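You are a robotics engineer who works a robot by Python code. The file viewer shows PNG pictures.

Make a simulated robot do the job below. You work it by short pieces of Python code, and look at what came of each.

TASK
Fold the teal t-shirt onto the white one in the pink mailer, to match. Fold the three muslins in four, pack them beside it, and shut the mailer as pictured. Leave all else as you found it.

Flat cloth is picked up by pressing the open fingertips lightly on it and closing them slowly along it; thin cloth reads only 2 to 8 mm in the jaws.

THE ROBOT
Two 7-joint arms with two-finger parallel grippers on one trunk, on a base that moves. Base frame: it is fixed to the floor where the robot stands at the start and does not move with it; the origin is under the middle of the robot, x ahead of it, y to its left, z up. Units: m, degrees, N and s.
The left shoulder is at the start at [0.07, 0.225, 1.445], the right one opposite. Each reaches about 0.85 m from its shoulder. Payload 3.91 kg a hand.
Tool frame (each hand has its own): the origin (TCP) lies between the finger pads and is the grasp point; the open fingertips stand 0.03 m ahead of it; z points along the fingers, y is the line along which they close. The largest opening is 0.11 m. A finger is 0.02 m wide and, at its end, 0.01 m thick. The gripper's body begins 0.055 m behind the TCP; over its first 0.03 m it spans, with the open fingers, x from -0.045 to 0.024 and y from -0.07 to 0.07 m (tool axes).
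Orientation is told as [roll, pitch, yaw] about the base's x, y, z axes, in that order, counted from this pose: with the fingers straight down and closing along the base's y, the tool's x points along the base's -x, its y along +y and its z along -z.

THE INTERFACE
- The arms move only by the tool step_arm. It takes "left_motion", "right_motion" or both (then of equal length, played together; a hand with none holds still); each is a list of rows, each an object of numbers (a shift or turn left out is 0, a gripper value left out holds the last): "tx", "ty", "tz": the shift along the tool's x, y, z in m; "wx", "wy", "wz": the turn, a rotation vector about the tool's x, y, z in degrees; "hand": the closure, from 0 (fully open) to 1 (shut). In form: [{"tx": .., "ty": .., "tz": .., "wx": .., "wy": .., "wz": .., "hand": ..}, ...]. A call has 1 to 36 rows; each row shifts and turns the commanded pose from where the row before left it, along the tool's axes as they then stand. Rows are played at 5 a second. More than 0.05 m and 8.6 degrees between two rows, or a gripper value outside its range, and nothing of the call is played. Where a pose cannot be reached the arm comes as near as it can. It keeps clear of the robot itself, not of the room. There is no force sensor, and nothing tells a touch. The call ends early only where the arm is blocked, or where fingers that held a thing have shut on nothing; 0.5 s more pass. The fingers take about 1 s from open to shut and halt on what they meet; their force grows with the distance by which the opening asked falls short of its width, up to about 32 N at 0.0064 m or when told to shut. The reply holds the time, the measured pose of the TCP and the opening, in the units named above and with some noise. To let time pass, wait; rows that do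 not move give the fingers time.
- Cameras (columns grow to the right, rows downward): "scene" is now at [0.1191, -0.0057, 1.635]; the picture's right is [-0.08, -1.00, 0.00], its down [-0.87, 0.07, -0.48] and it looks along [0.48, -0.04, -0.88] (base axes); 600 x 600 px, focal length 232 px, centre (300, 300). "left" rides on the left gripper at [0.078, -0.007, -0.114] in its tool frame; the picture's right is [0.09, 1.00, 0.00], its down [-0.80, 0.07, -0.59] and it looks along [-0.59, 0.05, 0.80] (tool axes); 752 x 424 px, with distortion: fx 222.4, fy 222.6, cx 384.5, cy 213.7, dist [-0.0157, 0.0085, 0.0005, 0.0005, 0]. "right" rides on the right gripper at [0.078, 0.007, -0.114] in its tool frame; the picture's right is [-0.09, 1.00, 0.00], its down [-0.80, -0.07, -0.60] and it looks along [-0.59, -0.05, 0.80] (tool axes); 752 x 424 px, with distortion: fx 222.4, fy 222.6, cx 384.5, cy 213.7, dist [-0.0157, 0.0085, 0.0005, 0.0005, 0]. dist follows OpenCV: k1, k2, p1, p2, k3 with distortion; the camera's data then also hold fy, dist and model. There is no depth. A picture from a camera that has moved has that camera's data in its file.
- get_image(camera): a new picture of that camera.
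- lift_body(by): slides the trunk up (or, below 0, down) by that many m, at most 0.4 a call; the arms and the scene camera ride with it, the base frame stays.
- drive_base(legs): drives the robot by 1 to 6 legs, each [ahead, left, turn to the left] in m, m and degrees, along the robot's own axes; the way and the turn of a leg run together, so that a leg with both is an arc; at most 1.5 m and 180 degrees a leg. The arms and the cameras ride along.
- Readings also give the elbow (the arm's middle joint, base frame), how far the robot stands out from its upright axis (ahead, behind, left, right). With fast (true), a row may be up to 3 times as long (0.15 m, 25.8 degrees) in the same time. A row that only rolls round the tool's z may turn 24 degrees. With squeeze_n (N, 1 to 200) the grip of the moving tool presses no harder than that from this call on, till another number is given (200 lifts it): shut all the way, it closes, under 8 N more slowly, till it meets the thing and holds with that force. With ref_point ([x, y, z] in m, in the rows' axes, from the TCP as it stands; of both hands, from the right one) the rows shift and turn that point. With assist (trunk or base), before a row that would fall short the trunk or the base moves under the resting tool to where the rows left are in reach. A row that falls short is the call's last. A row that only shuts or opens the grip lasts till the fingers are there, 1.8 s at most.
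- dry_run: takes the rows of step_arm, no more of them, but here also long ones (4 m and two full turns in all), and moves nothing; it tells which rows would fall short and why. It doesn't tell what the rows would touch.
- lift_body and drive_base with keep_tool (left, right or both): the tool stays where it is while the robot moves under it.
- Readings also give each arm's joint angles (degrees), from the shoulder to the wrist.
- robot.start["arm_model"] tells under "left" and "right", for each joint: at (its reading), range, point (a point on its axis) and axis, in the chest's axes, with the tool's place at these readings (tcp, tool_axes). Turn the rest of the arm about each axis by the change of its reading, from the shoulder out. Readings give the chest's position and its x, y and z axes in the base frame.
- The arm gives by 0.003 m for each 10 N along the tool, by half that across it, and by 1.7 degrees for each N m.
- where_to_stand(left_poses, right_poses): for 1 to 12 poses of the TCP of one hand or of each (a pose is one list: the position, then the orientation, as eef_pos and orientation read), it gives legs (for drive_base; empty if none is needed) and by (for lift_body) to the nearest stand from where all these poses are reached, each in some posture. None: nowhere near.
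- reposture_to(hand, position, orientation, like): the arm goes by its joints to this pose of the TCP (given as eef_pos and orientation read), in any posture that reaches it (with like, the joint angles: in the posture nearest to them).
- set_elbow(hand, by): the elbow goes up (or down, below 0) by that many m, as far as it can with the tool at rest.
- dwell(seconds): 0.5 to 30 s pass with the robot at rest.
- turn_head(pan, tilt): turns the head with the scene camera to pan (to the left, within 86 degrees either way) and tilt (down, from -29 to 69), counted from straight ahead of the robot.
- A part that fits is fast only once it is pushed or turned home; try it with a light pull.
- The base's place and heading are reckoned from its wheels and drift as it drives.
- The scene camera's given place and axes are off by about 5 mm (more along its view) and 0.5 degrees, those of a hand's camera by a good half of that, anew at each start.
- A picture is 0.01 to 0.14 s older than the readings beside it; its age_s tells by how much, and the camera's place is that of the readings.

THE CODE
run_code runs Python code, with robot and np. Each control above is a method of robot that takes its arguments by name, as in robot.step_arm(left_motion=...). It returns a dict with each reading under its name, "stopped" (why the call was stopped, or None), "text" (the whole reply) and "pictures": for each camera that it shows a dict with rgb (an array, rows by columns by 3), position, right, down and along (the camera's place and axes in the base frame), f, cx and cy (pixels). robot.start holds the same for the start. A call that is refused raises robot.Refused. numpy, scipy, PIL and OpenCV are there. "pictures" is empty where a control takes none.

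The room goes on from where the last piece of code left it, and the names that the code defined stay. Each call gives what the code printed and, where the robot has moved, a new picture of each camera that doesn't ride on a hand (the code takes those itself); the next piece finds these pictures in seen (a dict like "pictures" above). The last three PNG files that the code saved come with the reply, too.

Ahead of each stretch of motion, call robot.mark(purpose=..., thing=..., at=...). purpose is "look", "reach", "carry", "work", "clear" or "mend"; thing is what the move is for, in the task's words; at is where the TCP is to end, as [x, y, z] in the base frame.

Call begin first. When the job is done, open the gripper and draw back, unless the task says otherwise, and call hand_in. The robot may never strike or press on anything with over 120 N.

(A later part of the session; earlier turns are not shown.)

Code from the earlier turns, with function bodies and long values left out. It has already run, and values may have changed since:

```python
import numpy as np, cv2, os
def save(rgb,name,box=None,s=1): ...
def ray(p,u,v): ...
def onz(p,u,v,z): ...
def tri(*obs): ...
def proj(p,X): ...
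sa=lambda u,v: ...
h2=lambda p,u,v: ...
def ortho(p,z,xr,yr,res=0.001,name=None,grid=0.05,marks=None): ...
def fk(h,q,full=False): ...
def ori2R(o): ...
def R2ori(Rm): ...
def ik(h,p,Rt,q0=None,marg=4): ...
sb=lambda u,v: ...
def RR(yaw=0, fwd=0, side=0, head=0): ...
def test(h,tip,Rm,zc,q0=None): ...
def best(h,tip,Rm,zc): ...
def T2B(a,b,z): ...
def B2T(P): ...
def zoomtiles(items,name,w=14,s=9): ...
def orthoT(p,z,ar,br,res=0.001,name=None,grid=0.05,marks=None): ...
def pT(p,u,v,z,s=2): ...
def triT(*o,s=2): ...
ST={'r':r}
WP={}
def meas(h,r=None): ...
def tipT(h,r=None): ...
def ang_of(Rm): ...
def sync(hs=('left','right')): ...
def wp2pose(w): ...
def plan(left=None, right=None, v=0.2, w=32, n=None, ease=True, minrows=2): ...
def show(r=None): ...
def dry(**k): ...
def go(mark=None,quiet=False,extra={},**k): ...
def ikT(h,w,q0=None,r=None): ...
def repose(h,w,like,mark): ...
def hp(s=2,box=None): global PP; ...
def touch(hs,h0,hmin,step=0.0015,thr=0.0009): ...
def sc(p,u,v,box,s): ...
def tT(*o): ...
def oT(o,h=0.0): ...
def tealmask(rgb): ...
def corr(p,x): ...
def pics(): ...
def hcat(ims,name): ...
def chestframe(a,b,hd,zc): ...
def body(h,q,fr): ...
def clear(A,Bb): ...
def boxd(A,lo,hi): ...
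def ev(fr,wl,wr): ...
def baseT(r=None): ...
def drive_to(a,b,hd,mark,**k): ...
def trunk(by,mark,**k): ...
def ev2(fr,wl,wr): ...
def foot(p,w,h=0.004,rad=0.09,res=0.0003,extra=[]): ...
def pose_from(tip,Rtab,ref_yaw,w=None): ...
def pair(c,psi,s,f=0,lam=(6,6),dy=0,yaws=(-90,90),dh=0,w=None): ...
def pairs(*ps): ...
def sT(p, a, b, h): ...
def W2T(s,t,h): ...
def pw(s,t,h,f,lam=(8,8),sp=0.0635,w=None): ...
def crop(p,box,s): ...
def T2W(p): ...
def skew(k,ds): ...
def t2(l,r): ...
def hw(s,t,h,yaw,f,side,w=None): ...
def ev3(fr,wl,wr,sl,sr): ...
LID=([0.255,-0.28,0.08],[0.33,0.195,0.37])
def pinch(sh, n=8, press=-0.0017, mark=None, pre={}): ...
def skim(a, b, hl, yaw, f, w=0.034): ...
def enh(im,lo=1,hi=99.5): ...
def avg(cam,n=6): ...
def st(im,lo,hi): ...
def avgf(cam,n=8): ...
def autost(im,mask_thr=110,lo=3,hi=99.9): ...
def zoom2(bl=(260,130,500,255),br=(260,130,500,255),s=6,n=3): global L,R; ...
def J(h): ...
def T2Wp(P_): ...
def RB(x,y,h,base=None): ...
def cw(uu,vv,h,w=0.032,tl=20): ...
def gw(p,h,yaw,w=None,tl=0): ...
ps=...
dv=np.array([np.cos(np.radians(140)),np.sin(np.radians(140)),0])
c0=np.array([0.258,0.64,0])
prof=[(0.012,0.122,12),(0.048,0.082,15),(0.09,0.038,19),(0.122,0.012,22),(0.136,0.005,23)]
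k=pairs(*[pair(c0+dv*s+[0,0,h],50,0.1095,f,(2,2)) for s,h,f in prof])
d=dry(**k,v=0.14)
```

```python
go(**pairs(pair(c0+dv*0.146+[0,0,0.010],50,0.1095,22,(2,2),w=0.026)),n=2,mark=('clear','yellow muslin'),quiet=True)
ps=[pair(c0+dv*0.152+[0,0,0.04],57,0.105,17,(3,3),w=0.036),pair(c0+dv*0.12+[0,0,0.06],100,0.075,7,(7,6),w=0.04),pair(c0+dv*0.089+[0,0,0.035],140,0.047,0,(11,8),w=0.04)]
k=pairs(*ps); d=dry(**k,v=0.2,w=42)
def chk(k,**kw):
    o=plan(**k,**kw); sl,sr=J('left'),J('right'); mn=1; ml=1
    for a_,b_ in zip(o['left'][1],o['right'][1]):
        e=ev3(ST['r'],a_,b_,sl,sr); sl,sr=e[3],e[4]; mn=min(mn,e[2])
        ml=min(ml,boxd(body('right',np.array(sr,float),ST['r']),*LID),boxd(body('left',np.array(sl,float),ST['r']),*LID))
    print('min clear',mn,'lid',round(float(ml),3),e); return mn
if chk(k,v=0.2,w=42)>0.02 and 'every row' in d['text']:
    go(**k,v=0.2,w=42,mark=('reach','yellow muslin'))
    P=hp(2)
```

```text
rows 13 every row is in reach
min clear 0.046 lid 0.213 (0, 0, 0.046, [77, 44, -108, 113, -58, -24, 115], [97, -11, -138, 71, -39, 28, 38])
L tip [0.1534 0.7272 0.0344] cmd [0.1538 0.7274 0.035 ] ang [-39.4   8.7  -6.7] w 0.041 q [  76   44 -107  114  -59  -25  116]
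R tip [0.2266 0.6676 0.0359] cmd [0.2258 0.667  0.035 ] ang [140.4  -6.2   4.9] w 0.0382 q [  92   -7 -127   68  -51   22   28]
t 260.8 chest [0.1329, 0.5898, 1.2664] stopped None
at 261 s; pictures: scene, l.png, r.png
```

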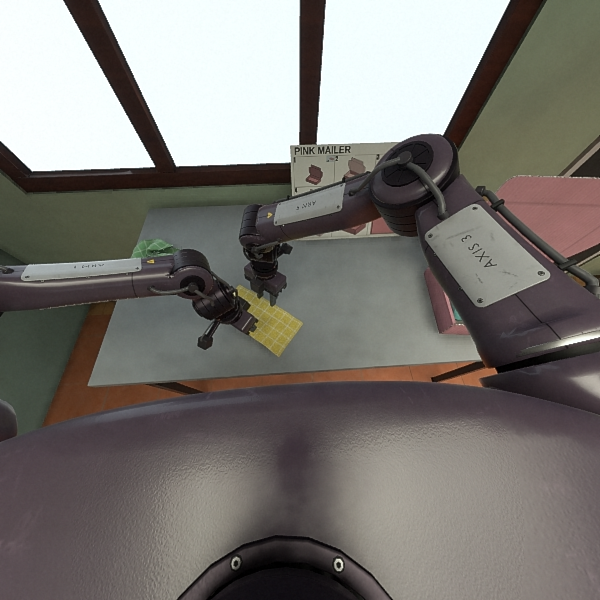

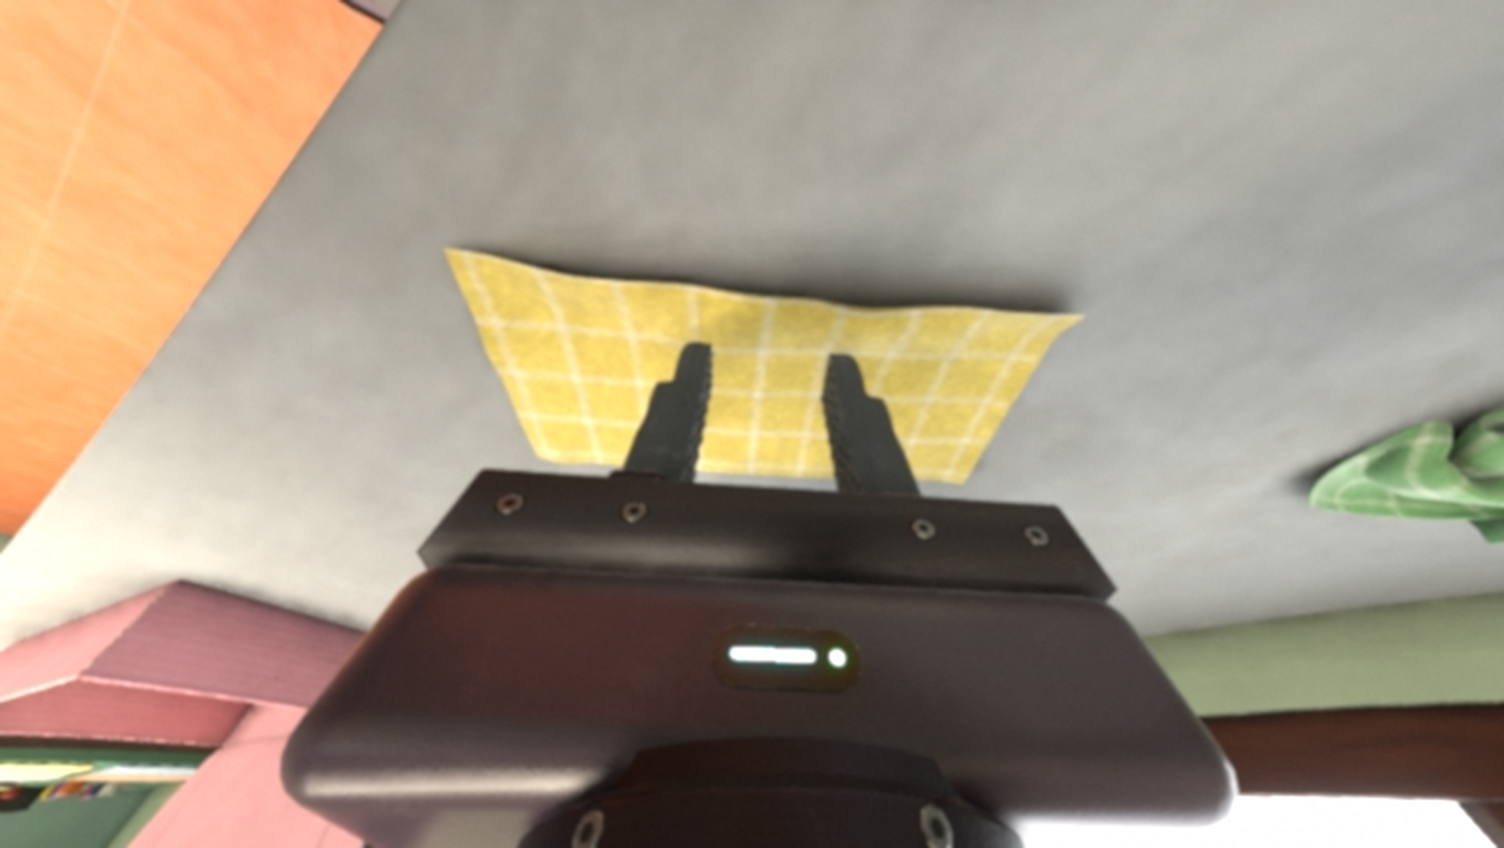

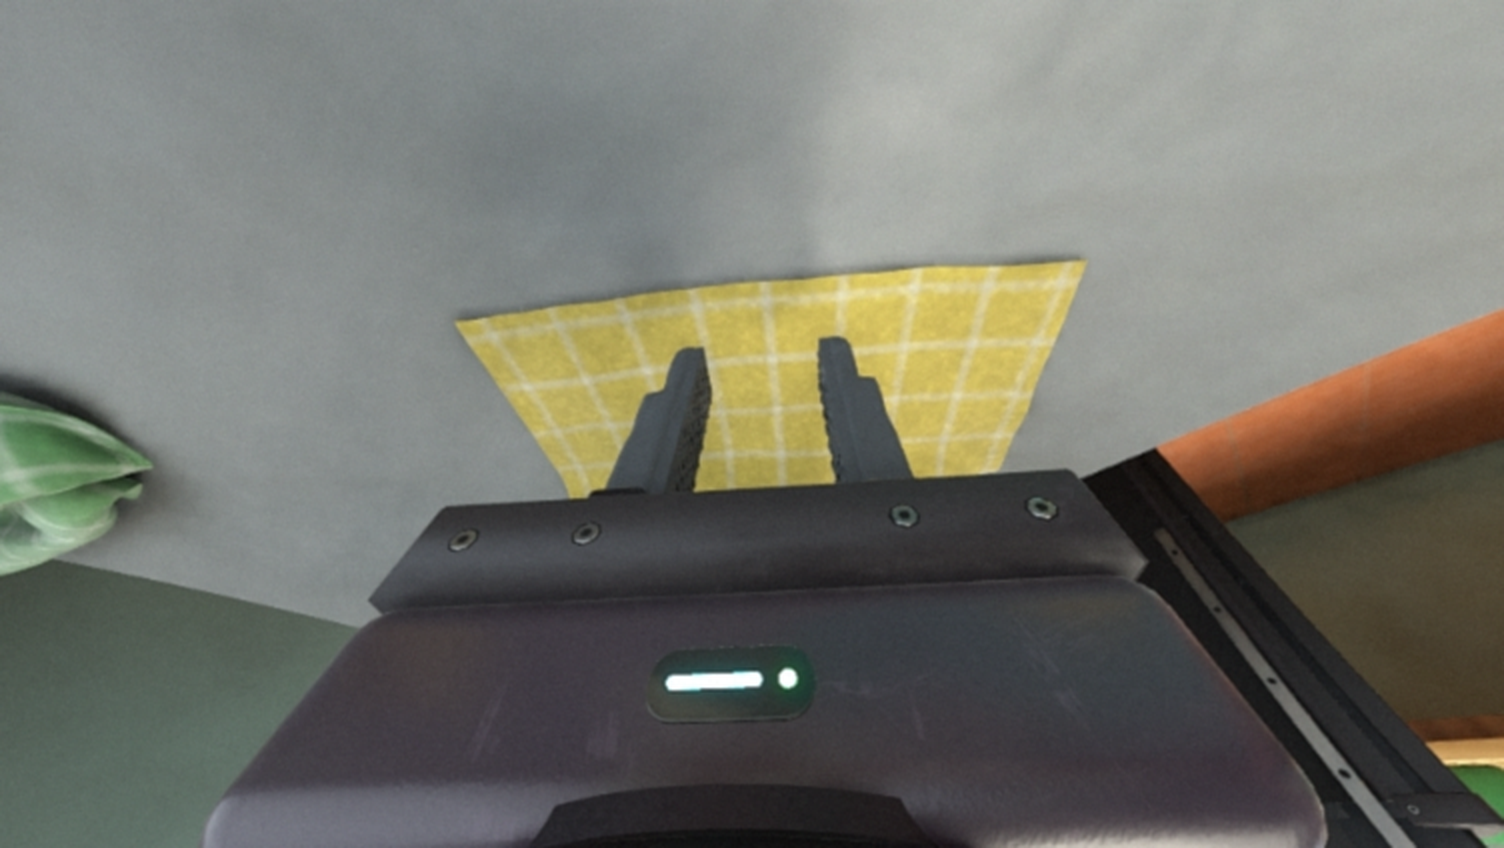

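```python
L=P['left'];R=P['right']
eL=oT(h2(L,769,297),0.005)[:2]; iL=oT(h2(L,760,395),0.002)[:2]; eR=oT(h2(R,765,282),0.001)[:2]; iR=oT(h2(R,776,409),0.002)[:2]
ax=(eL-eR)/np.linalg.norm(eL-eR); psi=np.degrees(np.arctan2(ax[1],ax[0])); print(eL,iL,iR,eR,psi,np.linalg.norm(eL-eR))
gL=eL-0.017*ax; gR=eR+0.014*ax; cc=(gL+gR)/2; sp=np.linalg.norm(gL-gR)/2; print(cc,sp)
assert sp>0.043
k=pairs(pair((*cc,0.012),psi,sp,0,(11,8),w=0.04),pair((*cc,-0.0012),psi,sp,0,(11,8),w=0.04,dh=0.0004))
d=dry(**k,v=0.07)
if 'every row' in d['text']:
    go(**k,v=0.07,mark=('reach','yellow muslin'))
    print('give',{h:round(tipT(h)[2]-WP[h][2],4) for h in ('left','right')})
    if min(tipT(h)[2]-WP[h][2] for h in ('left','right'))>0.0012:
        go(left=[None]*6+[0.0],right=[None]*6+[0.0],n=4,ease=False)
    zoom2((200,110,570,255),(200,110,570,255),4,2)
```

```text
[0.1441 0.7331] [0.1871 0.6978] [0.1869 0.7016] [0.2379 0.658 ] 141.3178513079286 0.12016010153124868
[0.19217094 0.6946125 ] 0.044580050765624324
rows 4 every row is in reach
L tip [0.1569 0.7219 0.0011] cmd [ 0.1574  0.7225 -0.001 ] ang [-38.5   8.5  -6.7] w 0.0382 q [  72   41 -109  108  -54  -26  112]
R tip [2.276e-01 6.668e-01 4.000e-04] cmd [ 0.227   0.6667 -0.0014] ang [141.7  -5.9   4.7] w 0.0382 q [  85   -8 -127   61  -52   19   23]
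t 262.1 chest [0.1316, 0.5897, 1.2674] stopped None
give {'left': np.float64(0.0021), 'right': np.float64(0.0018)}
L tip [0.1575 0.7216 0.0013] cmd [ 0.1574  0.7225 -0.001 ] ang [-38.4   9.   -6.8] w 0.002 q [  72   42 -109  109  -54  -27  112]
R tip [2.279e-01 6.666e-01 4.000e-04] cmd [ 0.227   0.6667 -0.0014] ang [141.9  -6.    4.7] w 0.0023 q [  85   -8 -127   61  -52   19   23]
t 269.7 chest [0.1317, 0.5895, 1.2673] stopped None
at 270 s; pictures: scene, l.png, r.png
```

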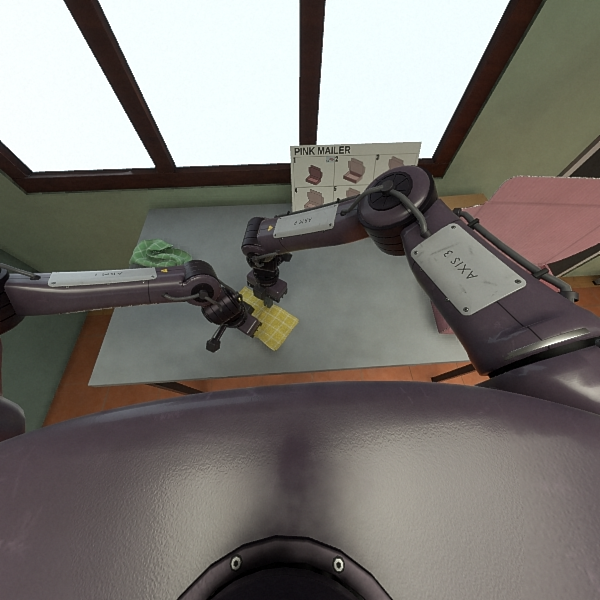

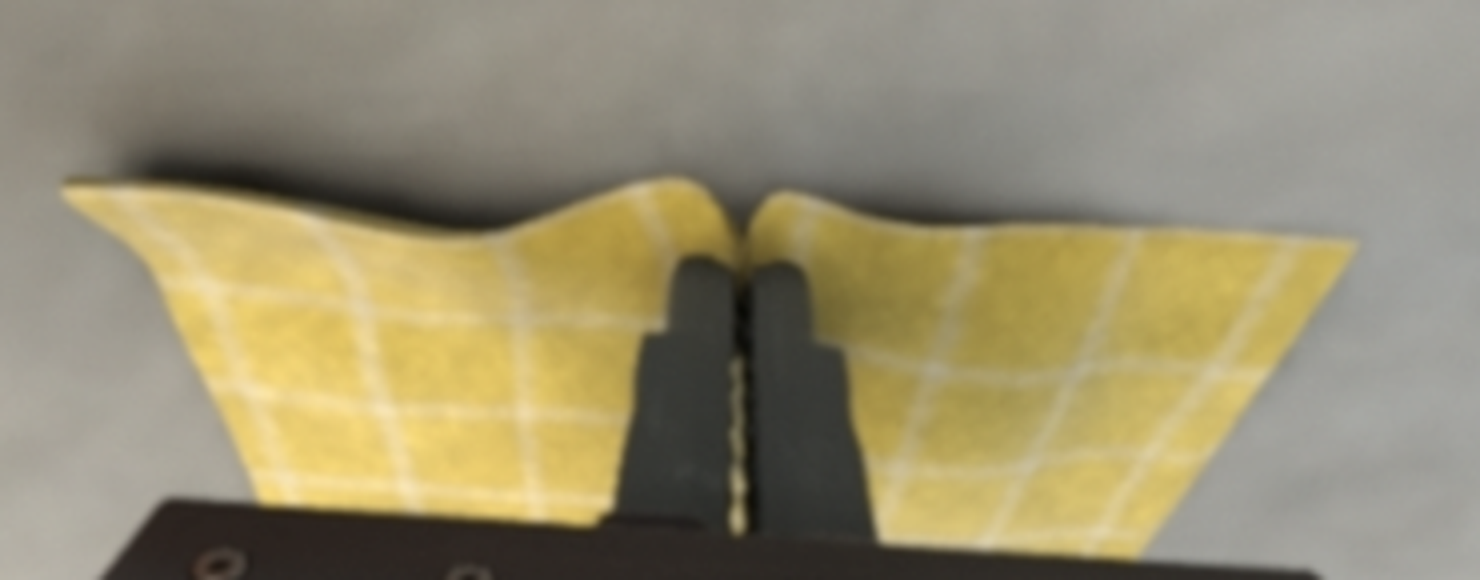

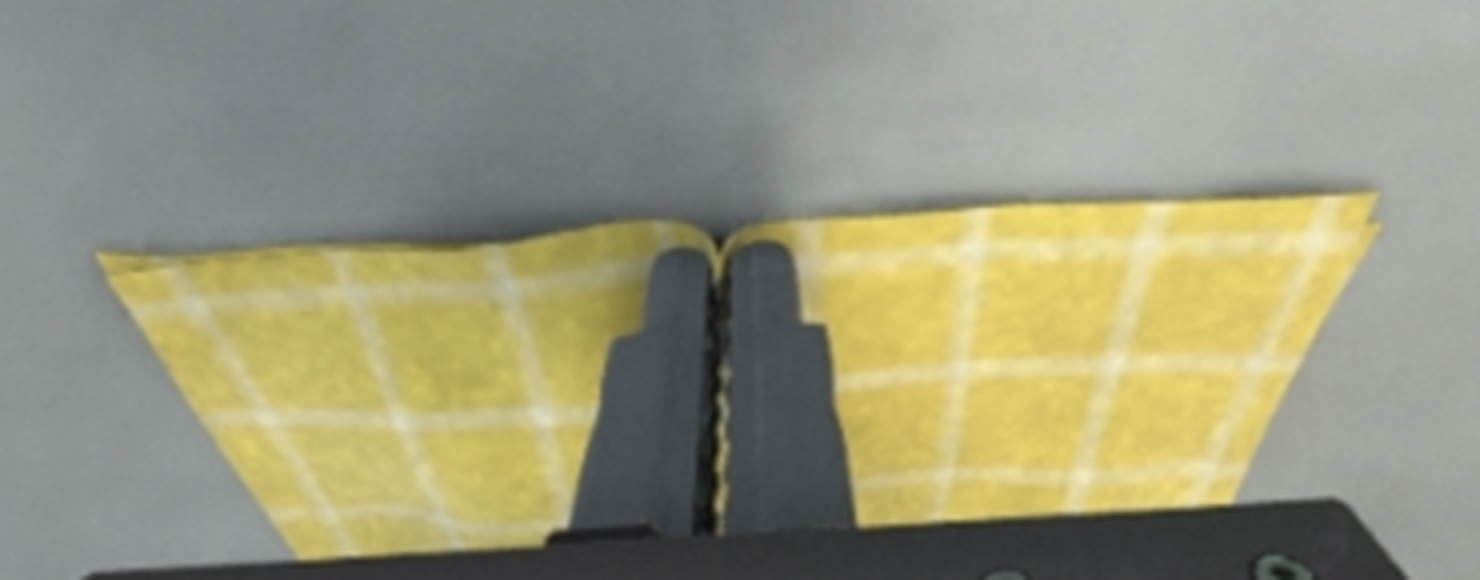

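```python
hd=baseT()[2]; ce=RB(0.435,0,0.215)
ps=[pair((*cc,0.05),psi,sp+0.0005,0,(11,8)),pair((cc[0],cc[1]-0.006,0.125),psi-5,sp+0.001,4,(11,8)),pair(((cc[0]+ce[0])/2,(cc[1]+ce[1])/2,0.185),(psi+90+hd)/2,sp+0.001,12,(10.5,8)),pair(ce,90+hd,sp+0.001,18,(10,8))]
k=pairs(*ps); d=dry(**k,v=0.18,w=38)
if chk(k,v=0.18,w=38)>0.02 and 'every row' in d['text']:
    go(**k,v=0.18,w=38,mark=('work','yellow muslin'))
    zoom2((310,90,440,240),(320,90,450,240),6,2); S=pics()['scene']; save(S['rgb'],'s.png',(230,230,370,350),6)
```

```text
rows 12 every row is in reach
min clear 0.039 lid 0.207 (0, 0, 0.04, [97, 35, -96, 122, -75, -13, 85], [109, 31, -108, 123, -67, -8, 90])
L tip [0.1878 0.6484 0.2139] cmd [0.1888 0.6493 0.215 ] ang [-91.8  17.8 -10.4] w 0.002 q [ 107   33 -106  124  -66  -10   88]
R tip [0.1858 0.5592 0.2156] cmd [0.1864 0.5581 0.215 ] ang [89.  18.1  7.3] w 0.0023 q [ 107   31 -105  123  -69  -10   90]
t 273.3 chest [0.1325, 0.5888, 1.2686] stopped None
at 274 s; pictures: scene, l.png, r.png, s.png
```

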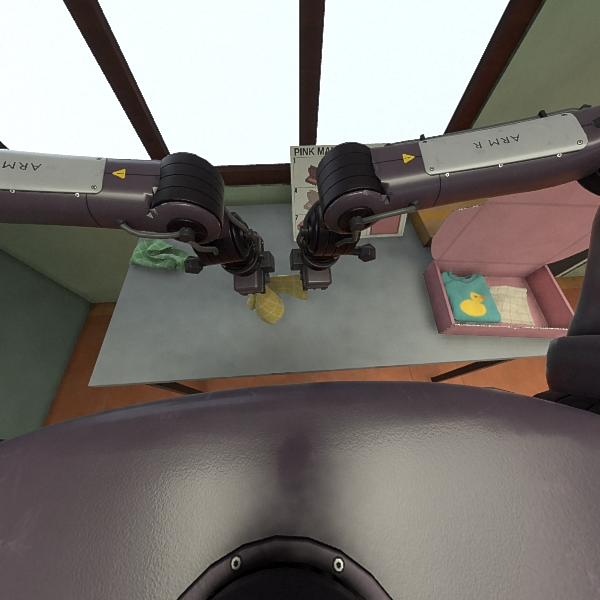

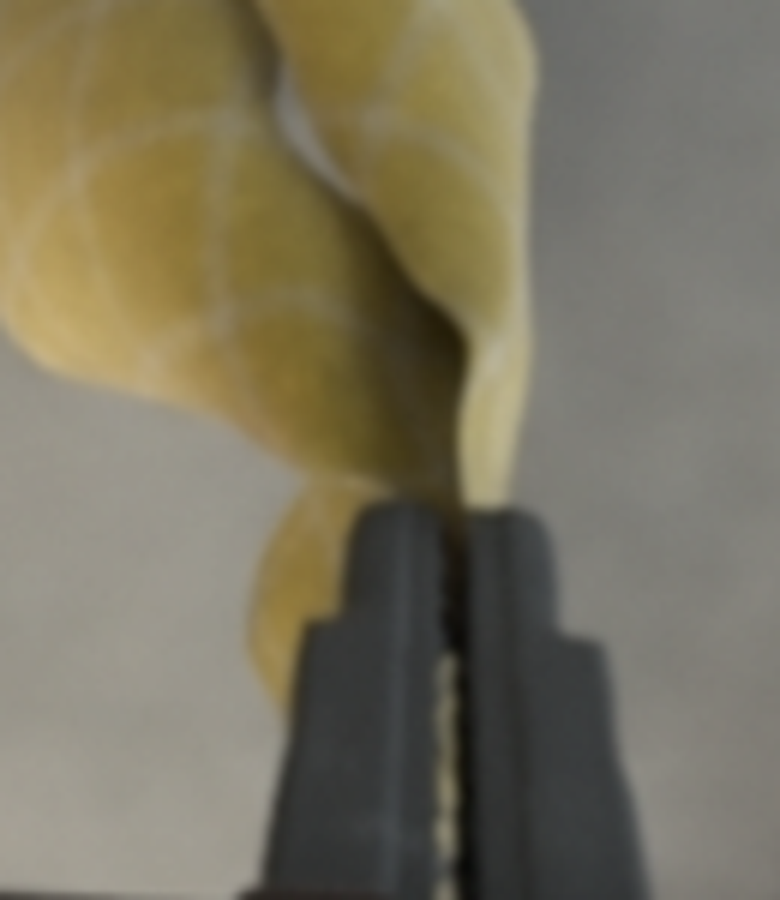

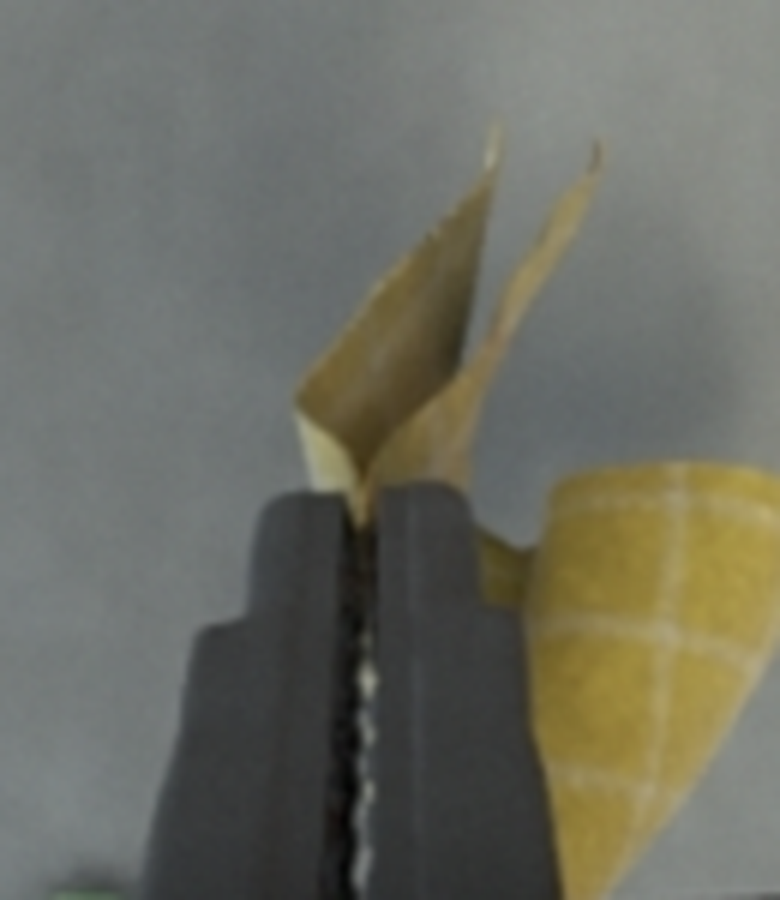

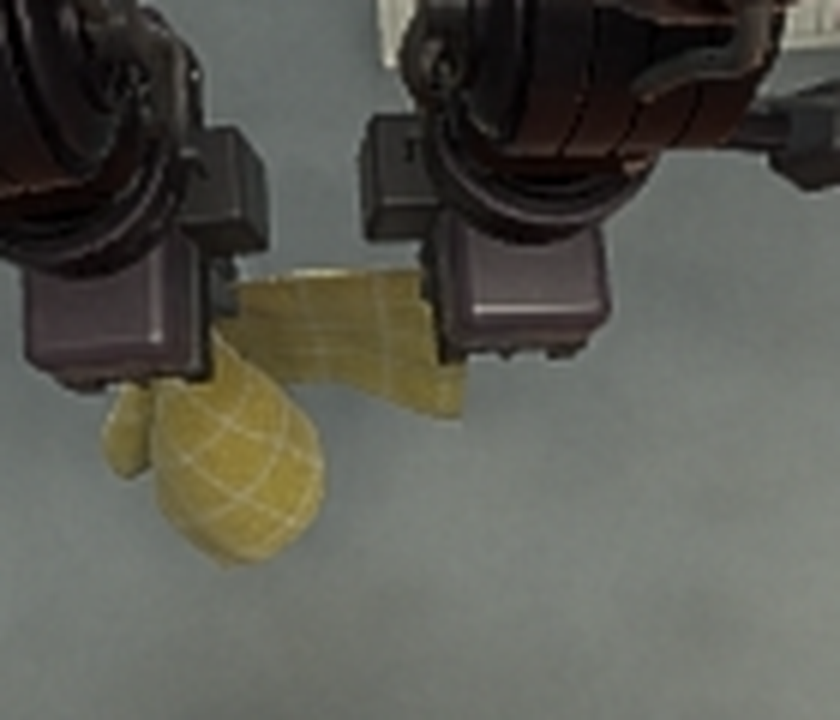

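```python
zoom2((240,0,480,250),(300,90,540,255),5,3)
Ss=[pics()['scene'] for i in range(4)]; S=dict(Ss[-1]); S['rgb']=np.mean([s['rgb'].astype(float) for s in Ss],0).round().astype(np.uint8)
save(S['rgb'],'s.png',(235,260,325,335),12)
```

```text
at 274 s; pictures: l.png, r.png, s.png
```

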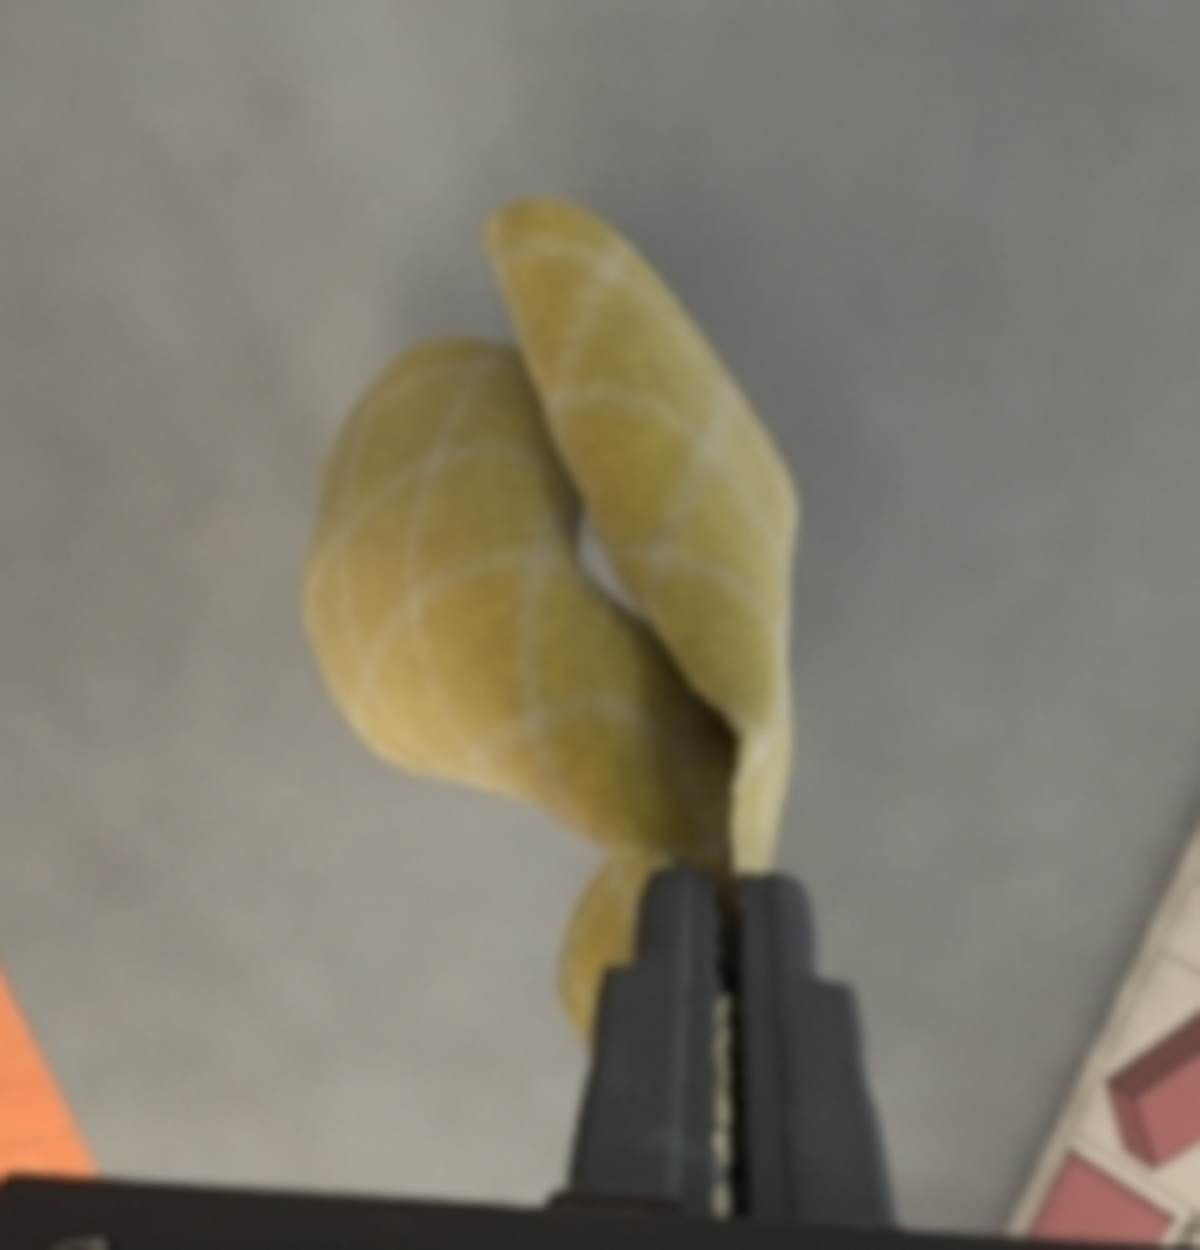

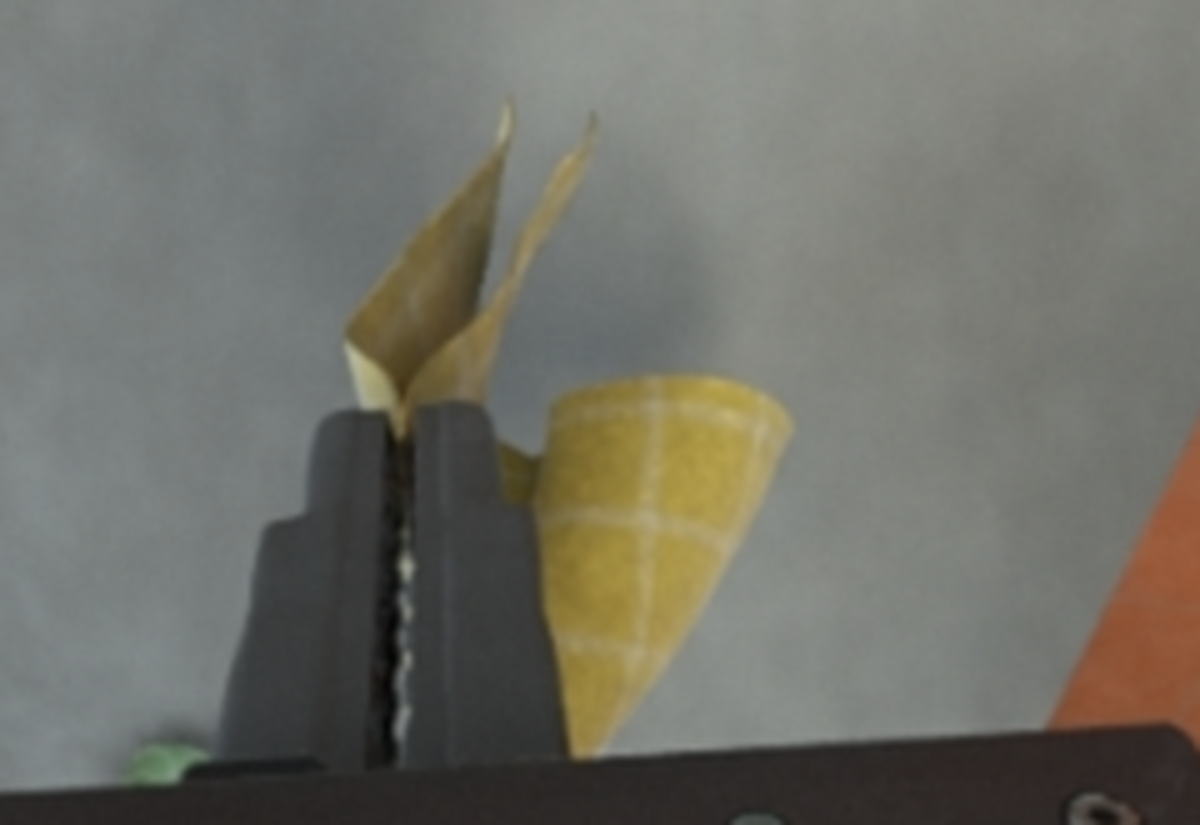

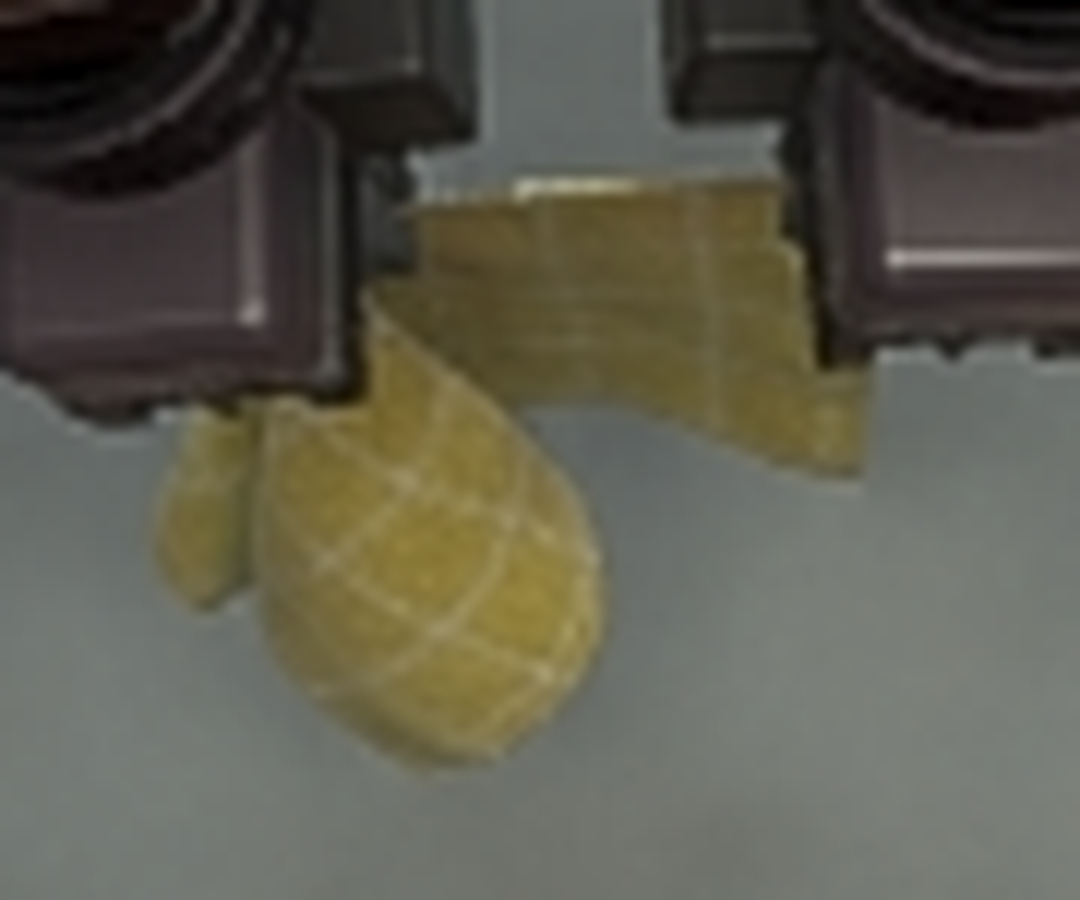

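```python
dv=np.array([np.cos(np.radians(230)),np.sin(np.radians(230)),0]); c0=np.array([0.335,0.775,0]); spp=sp+0.001
ps=[pair((0.25,0.69,0.222),70,spp,12,(10,8)),pair(c0+[0,0,0.208],50,spp,5,(10,8)),pair(c0+dv*0.05+[0,0,0.168],50,spp,3,(10,8)),pair(c0+dv*0.10+[0,0,0.122],50,spp,1,(10,8)),pair(c0+dv*0.15+[0,0,0.075],50,spp,0,(10,8))]
k=pairs(*ps); d=dry(**k,v=0.17,w=38)
if chk(k,v=0.17,w=38)>0.02 and 'every row' in d['text']:
    go(**k,v=0.17,w=38,mark=('mend','yellow muslin'))
    P=hp(2); save(P['scene']['rgb'],'s.png',(210,230,350,350),8)
```

```text
rows 15 every row is in reach
min clear 0.029 lid 0.167 (0, 0, 0.04, [94, 21, -120, 79, -59, 18, 21], [88, 12, -110, 91, -62, -6, 117])
L tip [0.267  0.6943 0.0739] cmd [0.2679 0.695  0.075 ] ang [-130.6   -6.3   -7.4] w 0.002 q [  94   21 -120   80  -59   17   22]
R tip [0.2091 0.6257 0.0757] cmd [0.2093 0.6252 0.075 ] ang [49.7  5.   5.8] w 0.0023 q [  90   11 -113   92  -60   -4  119]
t 277.8 chest [0.1332, 0.5892, 1.2683] stopped None
at 278 s; pictures: scene, l.png, r.png, s.png
```

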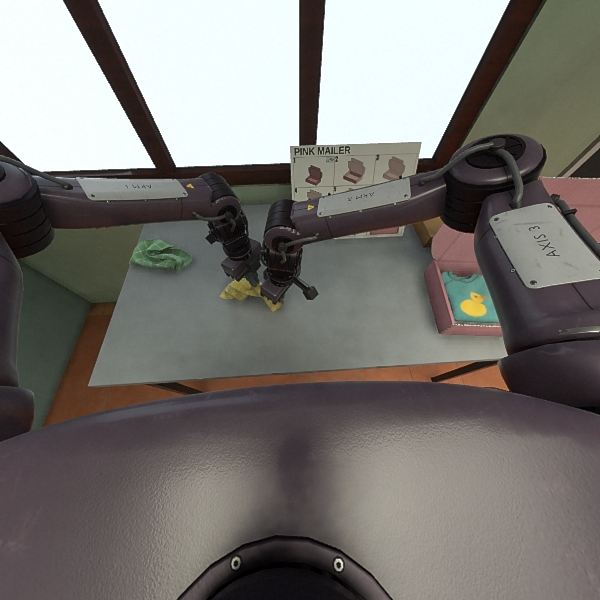

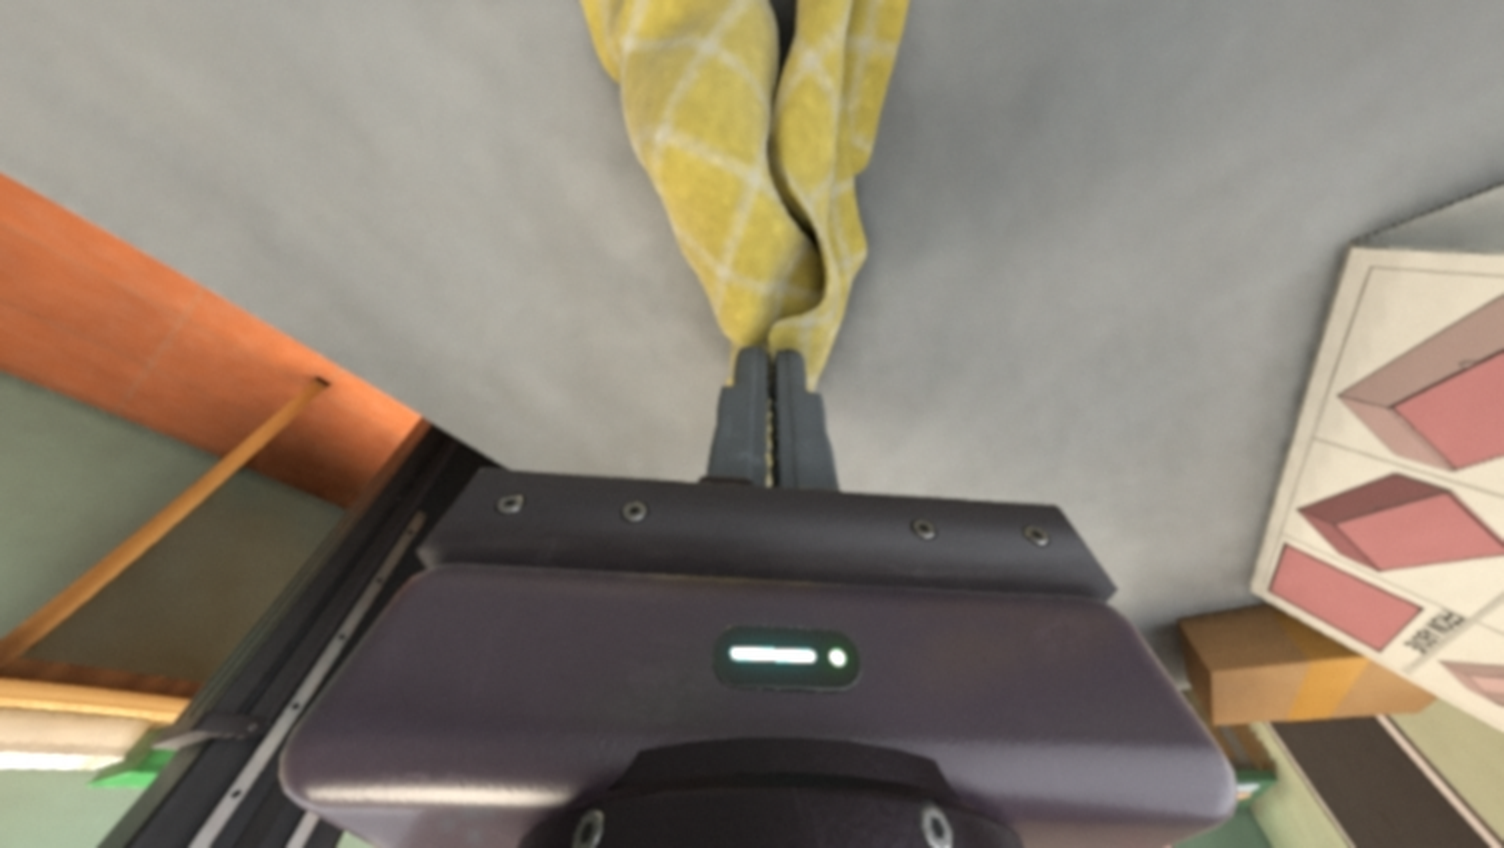

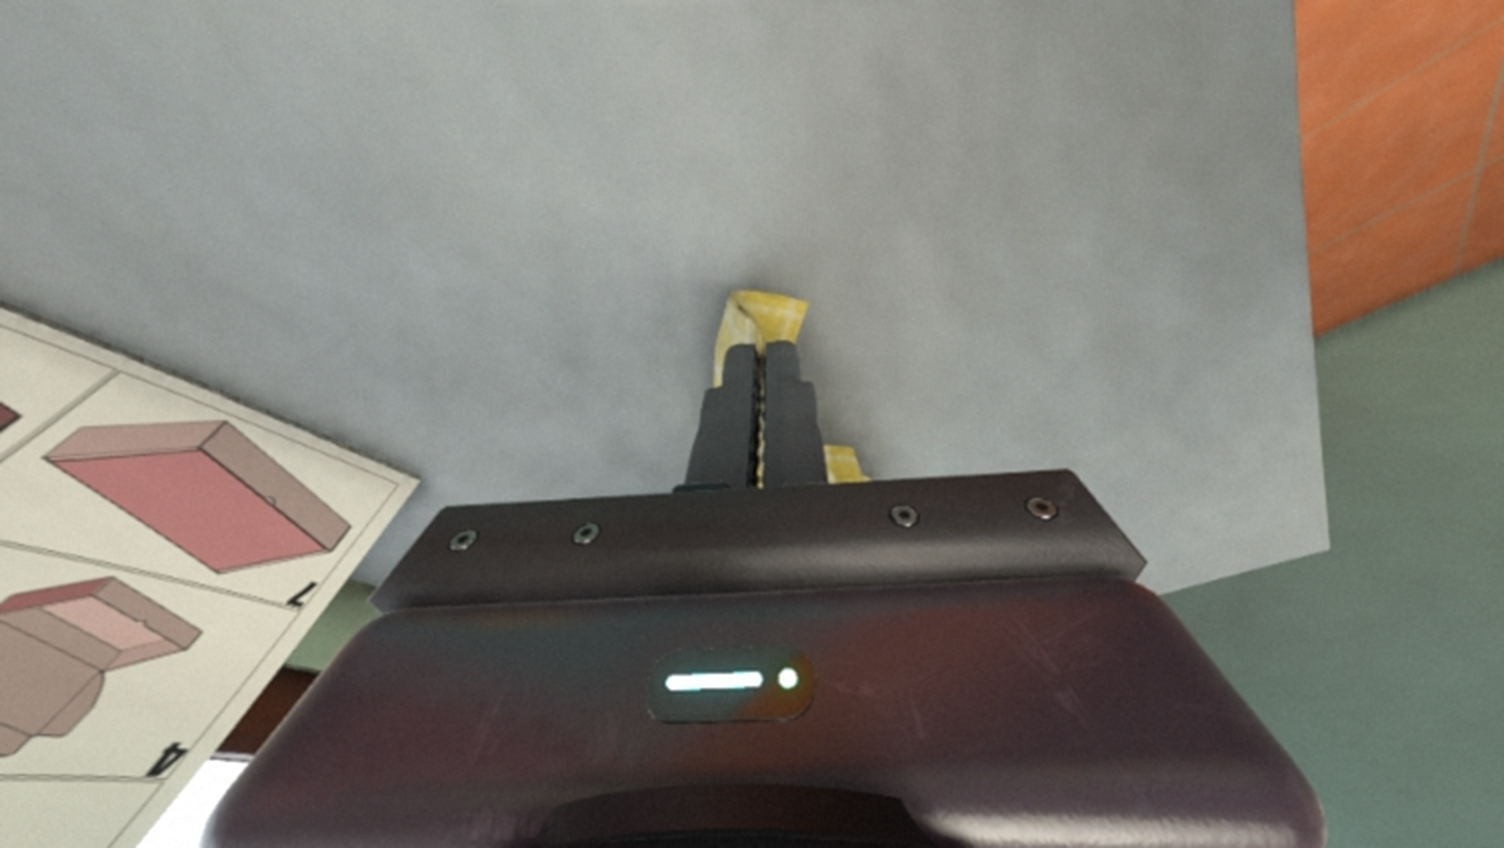

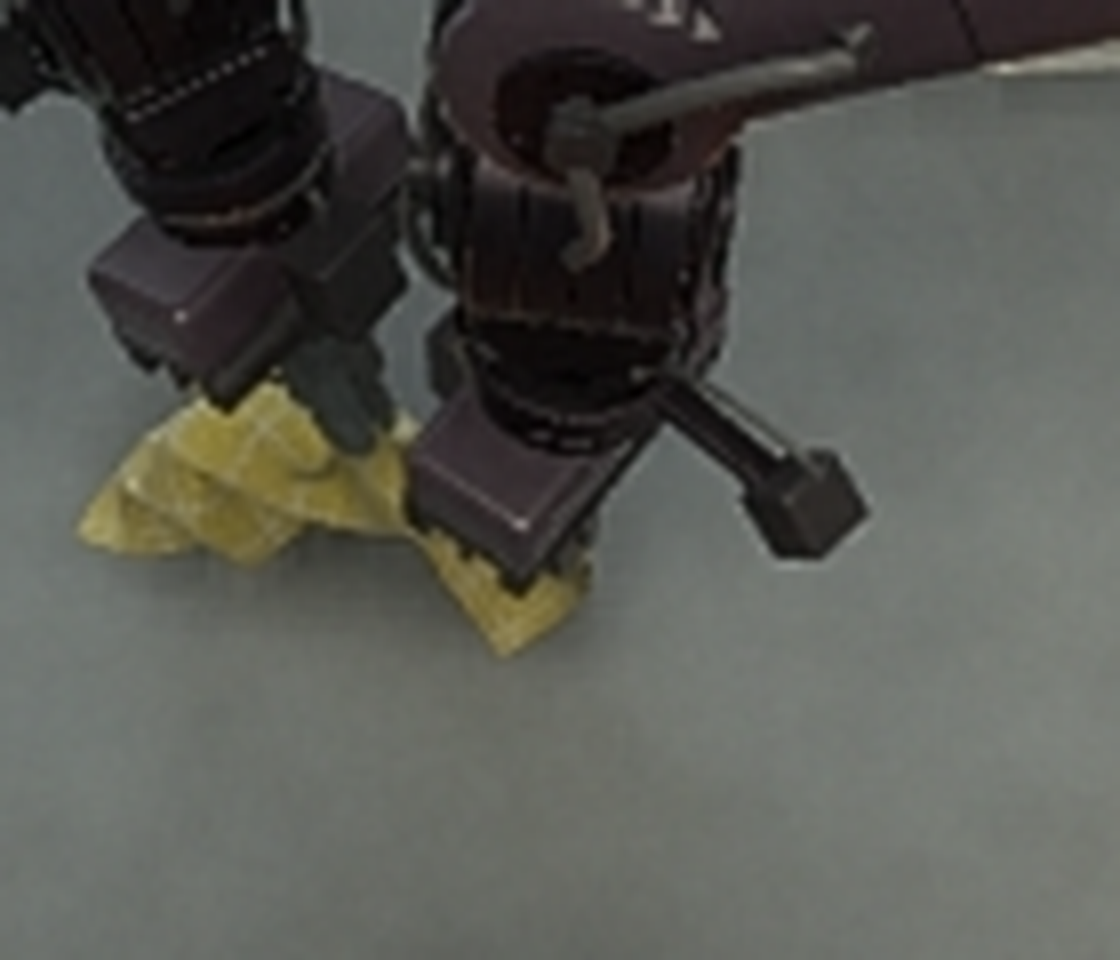

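```python
go(left=[0.270,0.698,0.08,None,None,None,0.042],n=2,mark=('mend','yellow muslin'),quiet=True)
p0=WP['right'][:3].copy()
def gR_(d,h,tl): p=p0+dv*d; return pose_from((p[0],p[1],h),RR(0,tl,0,50),50,None)
k=dict(left=[gw((0.272,0.70),0.095,-130,0.042,6),gw((0.274,0.703),0.10,-130,0.042,4)],right=[gR_(0.06,0.055,10),gR_(0.125,0.035,12)])
d=dry(**k,v=0.14)
if 'every row' in d['text']:
    go(**k,v=0.14,mark=('mend','yellow muslin'))
    P=hp(2); save(P['scene']['rgb'],'s.png',(220,250,360,370),8)
```

```text
rows 6 every row is in reach
L tip [0.2738 0.7026 0.0993] cmd [0.274 0.703 0.1  ] ang [-130.2   -2.7   -2.9] w 0.0417 q [  98   21 -120   83  -63   14   24]
R tip [0.1291 0.5296 0.0355] cmd [0.1289 0.5294 0.035 ] ang [49.5  7.8  8.9] w 0.0023 q [  88   33 -122  116  -49  -21  114]
t 280.6 chest [0.133, 0.5888, 1.2675] stopped None
at 281 s; pictures: scene, l.png, r.png, s.png
```

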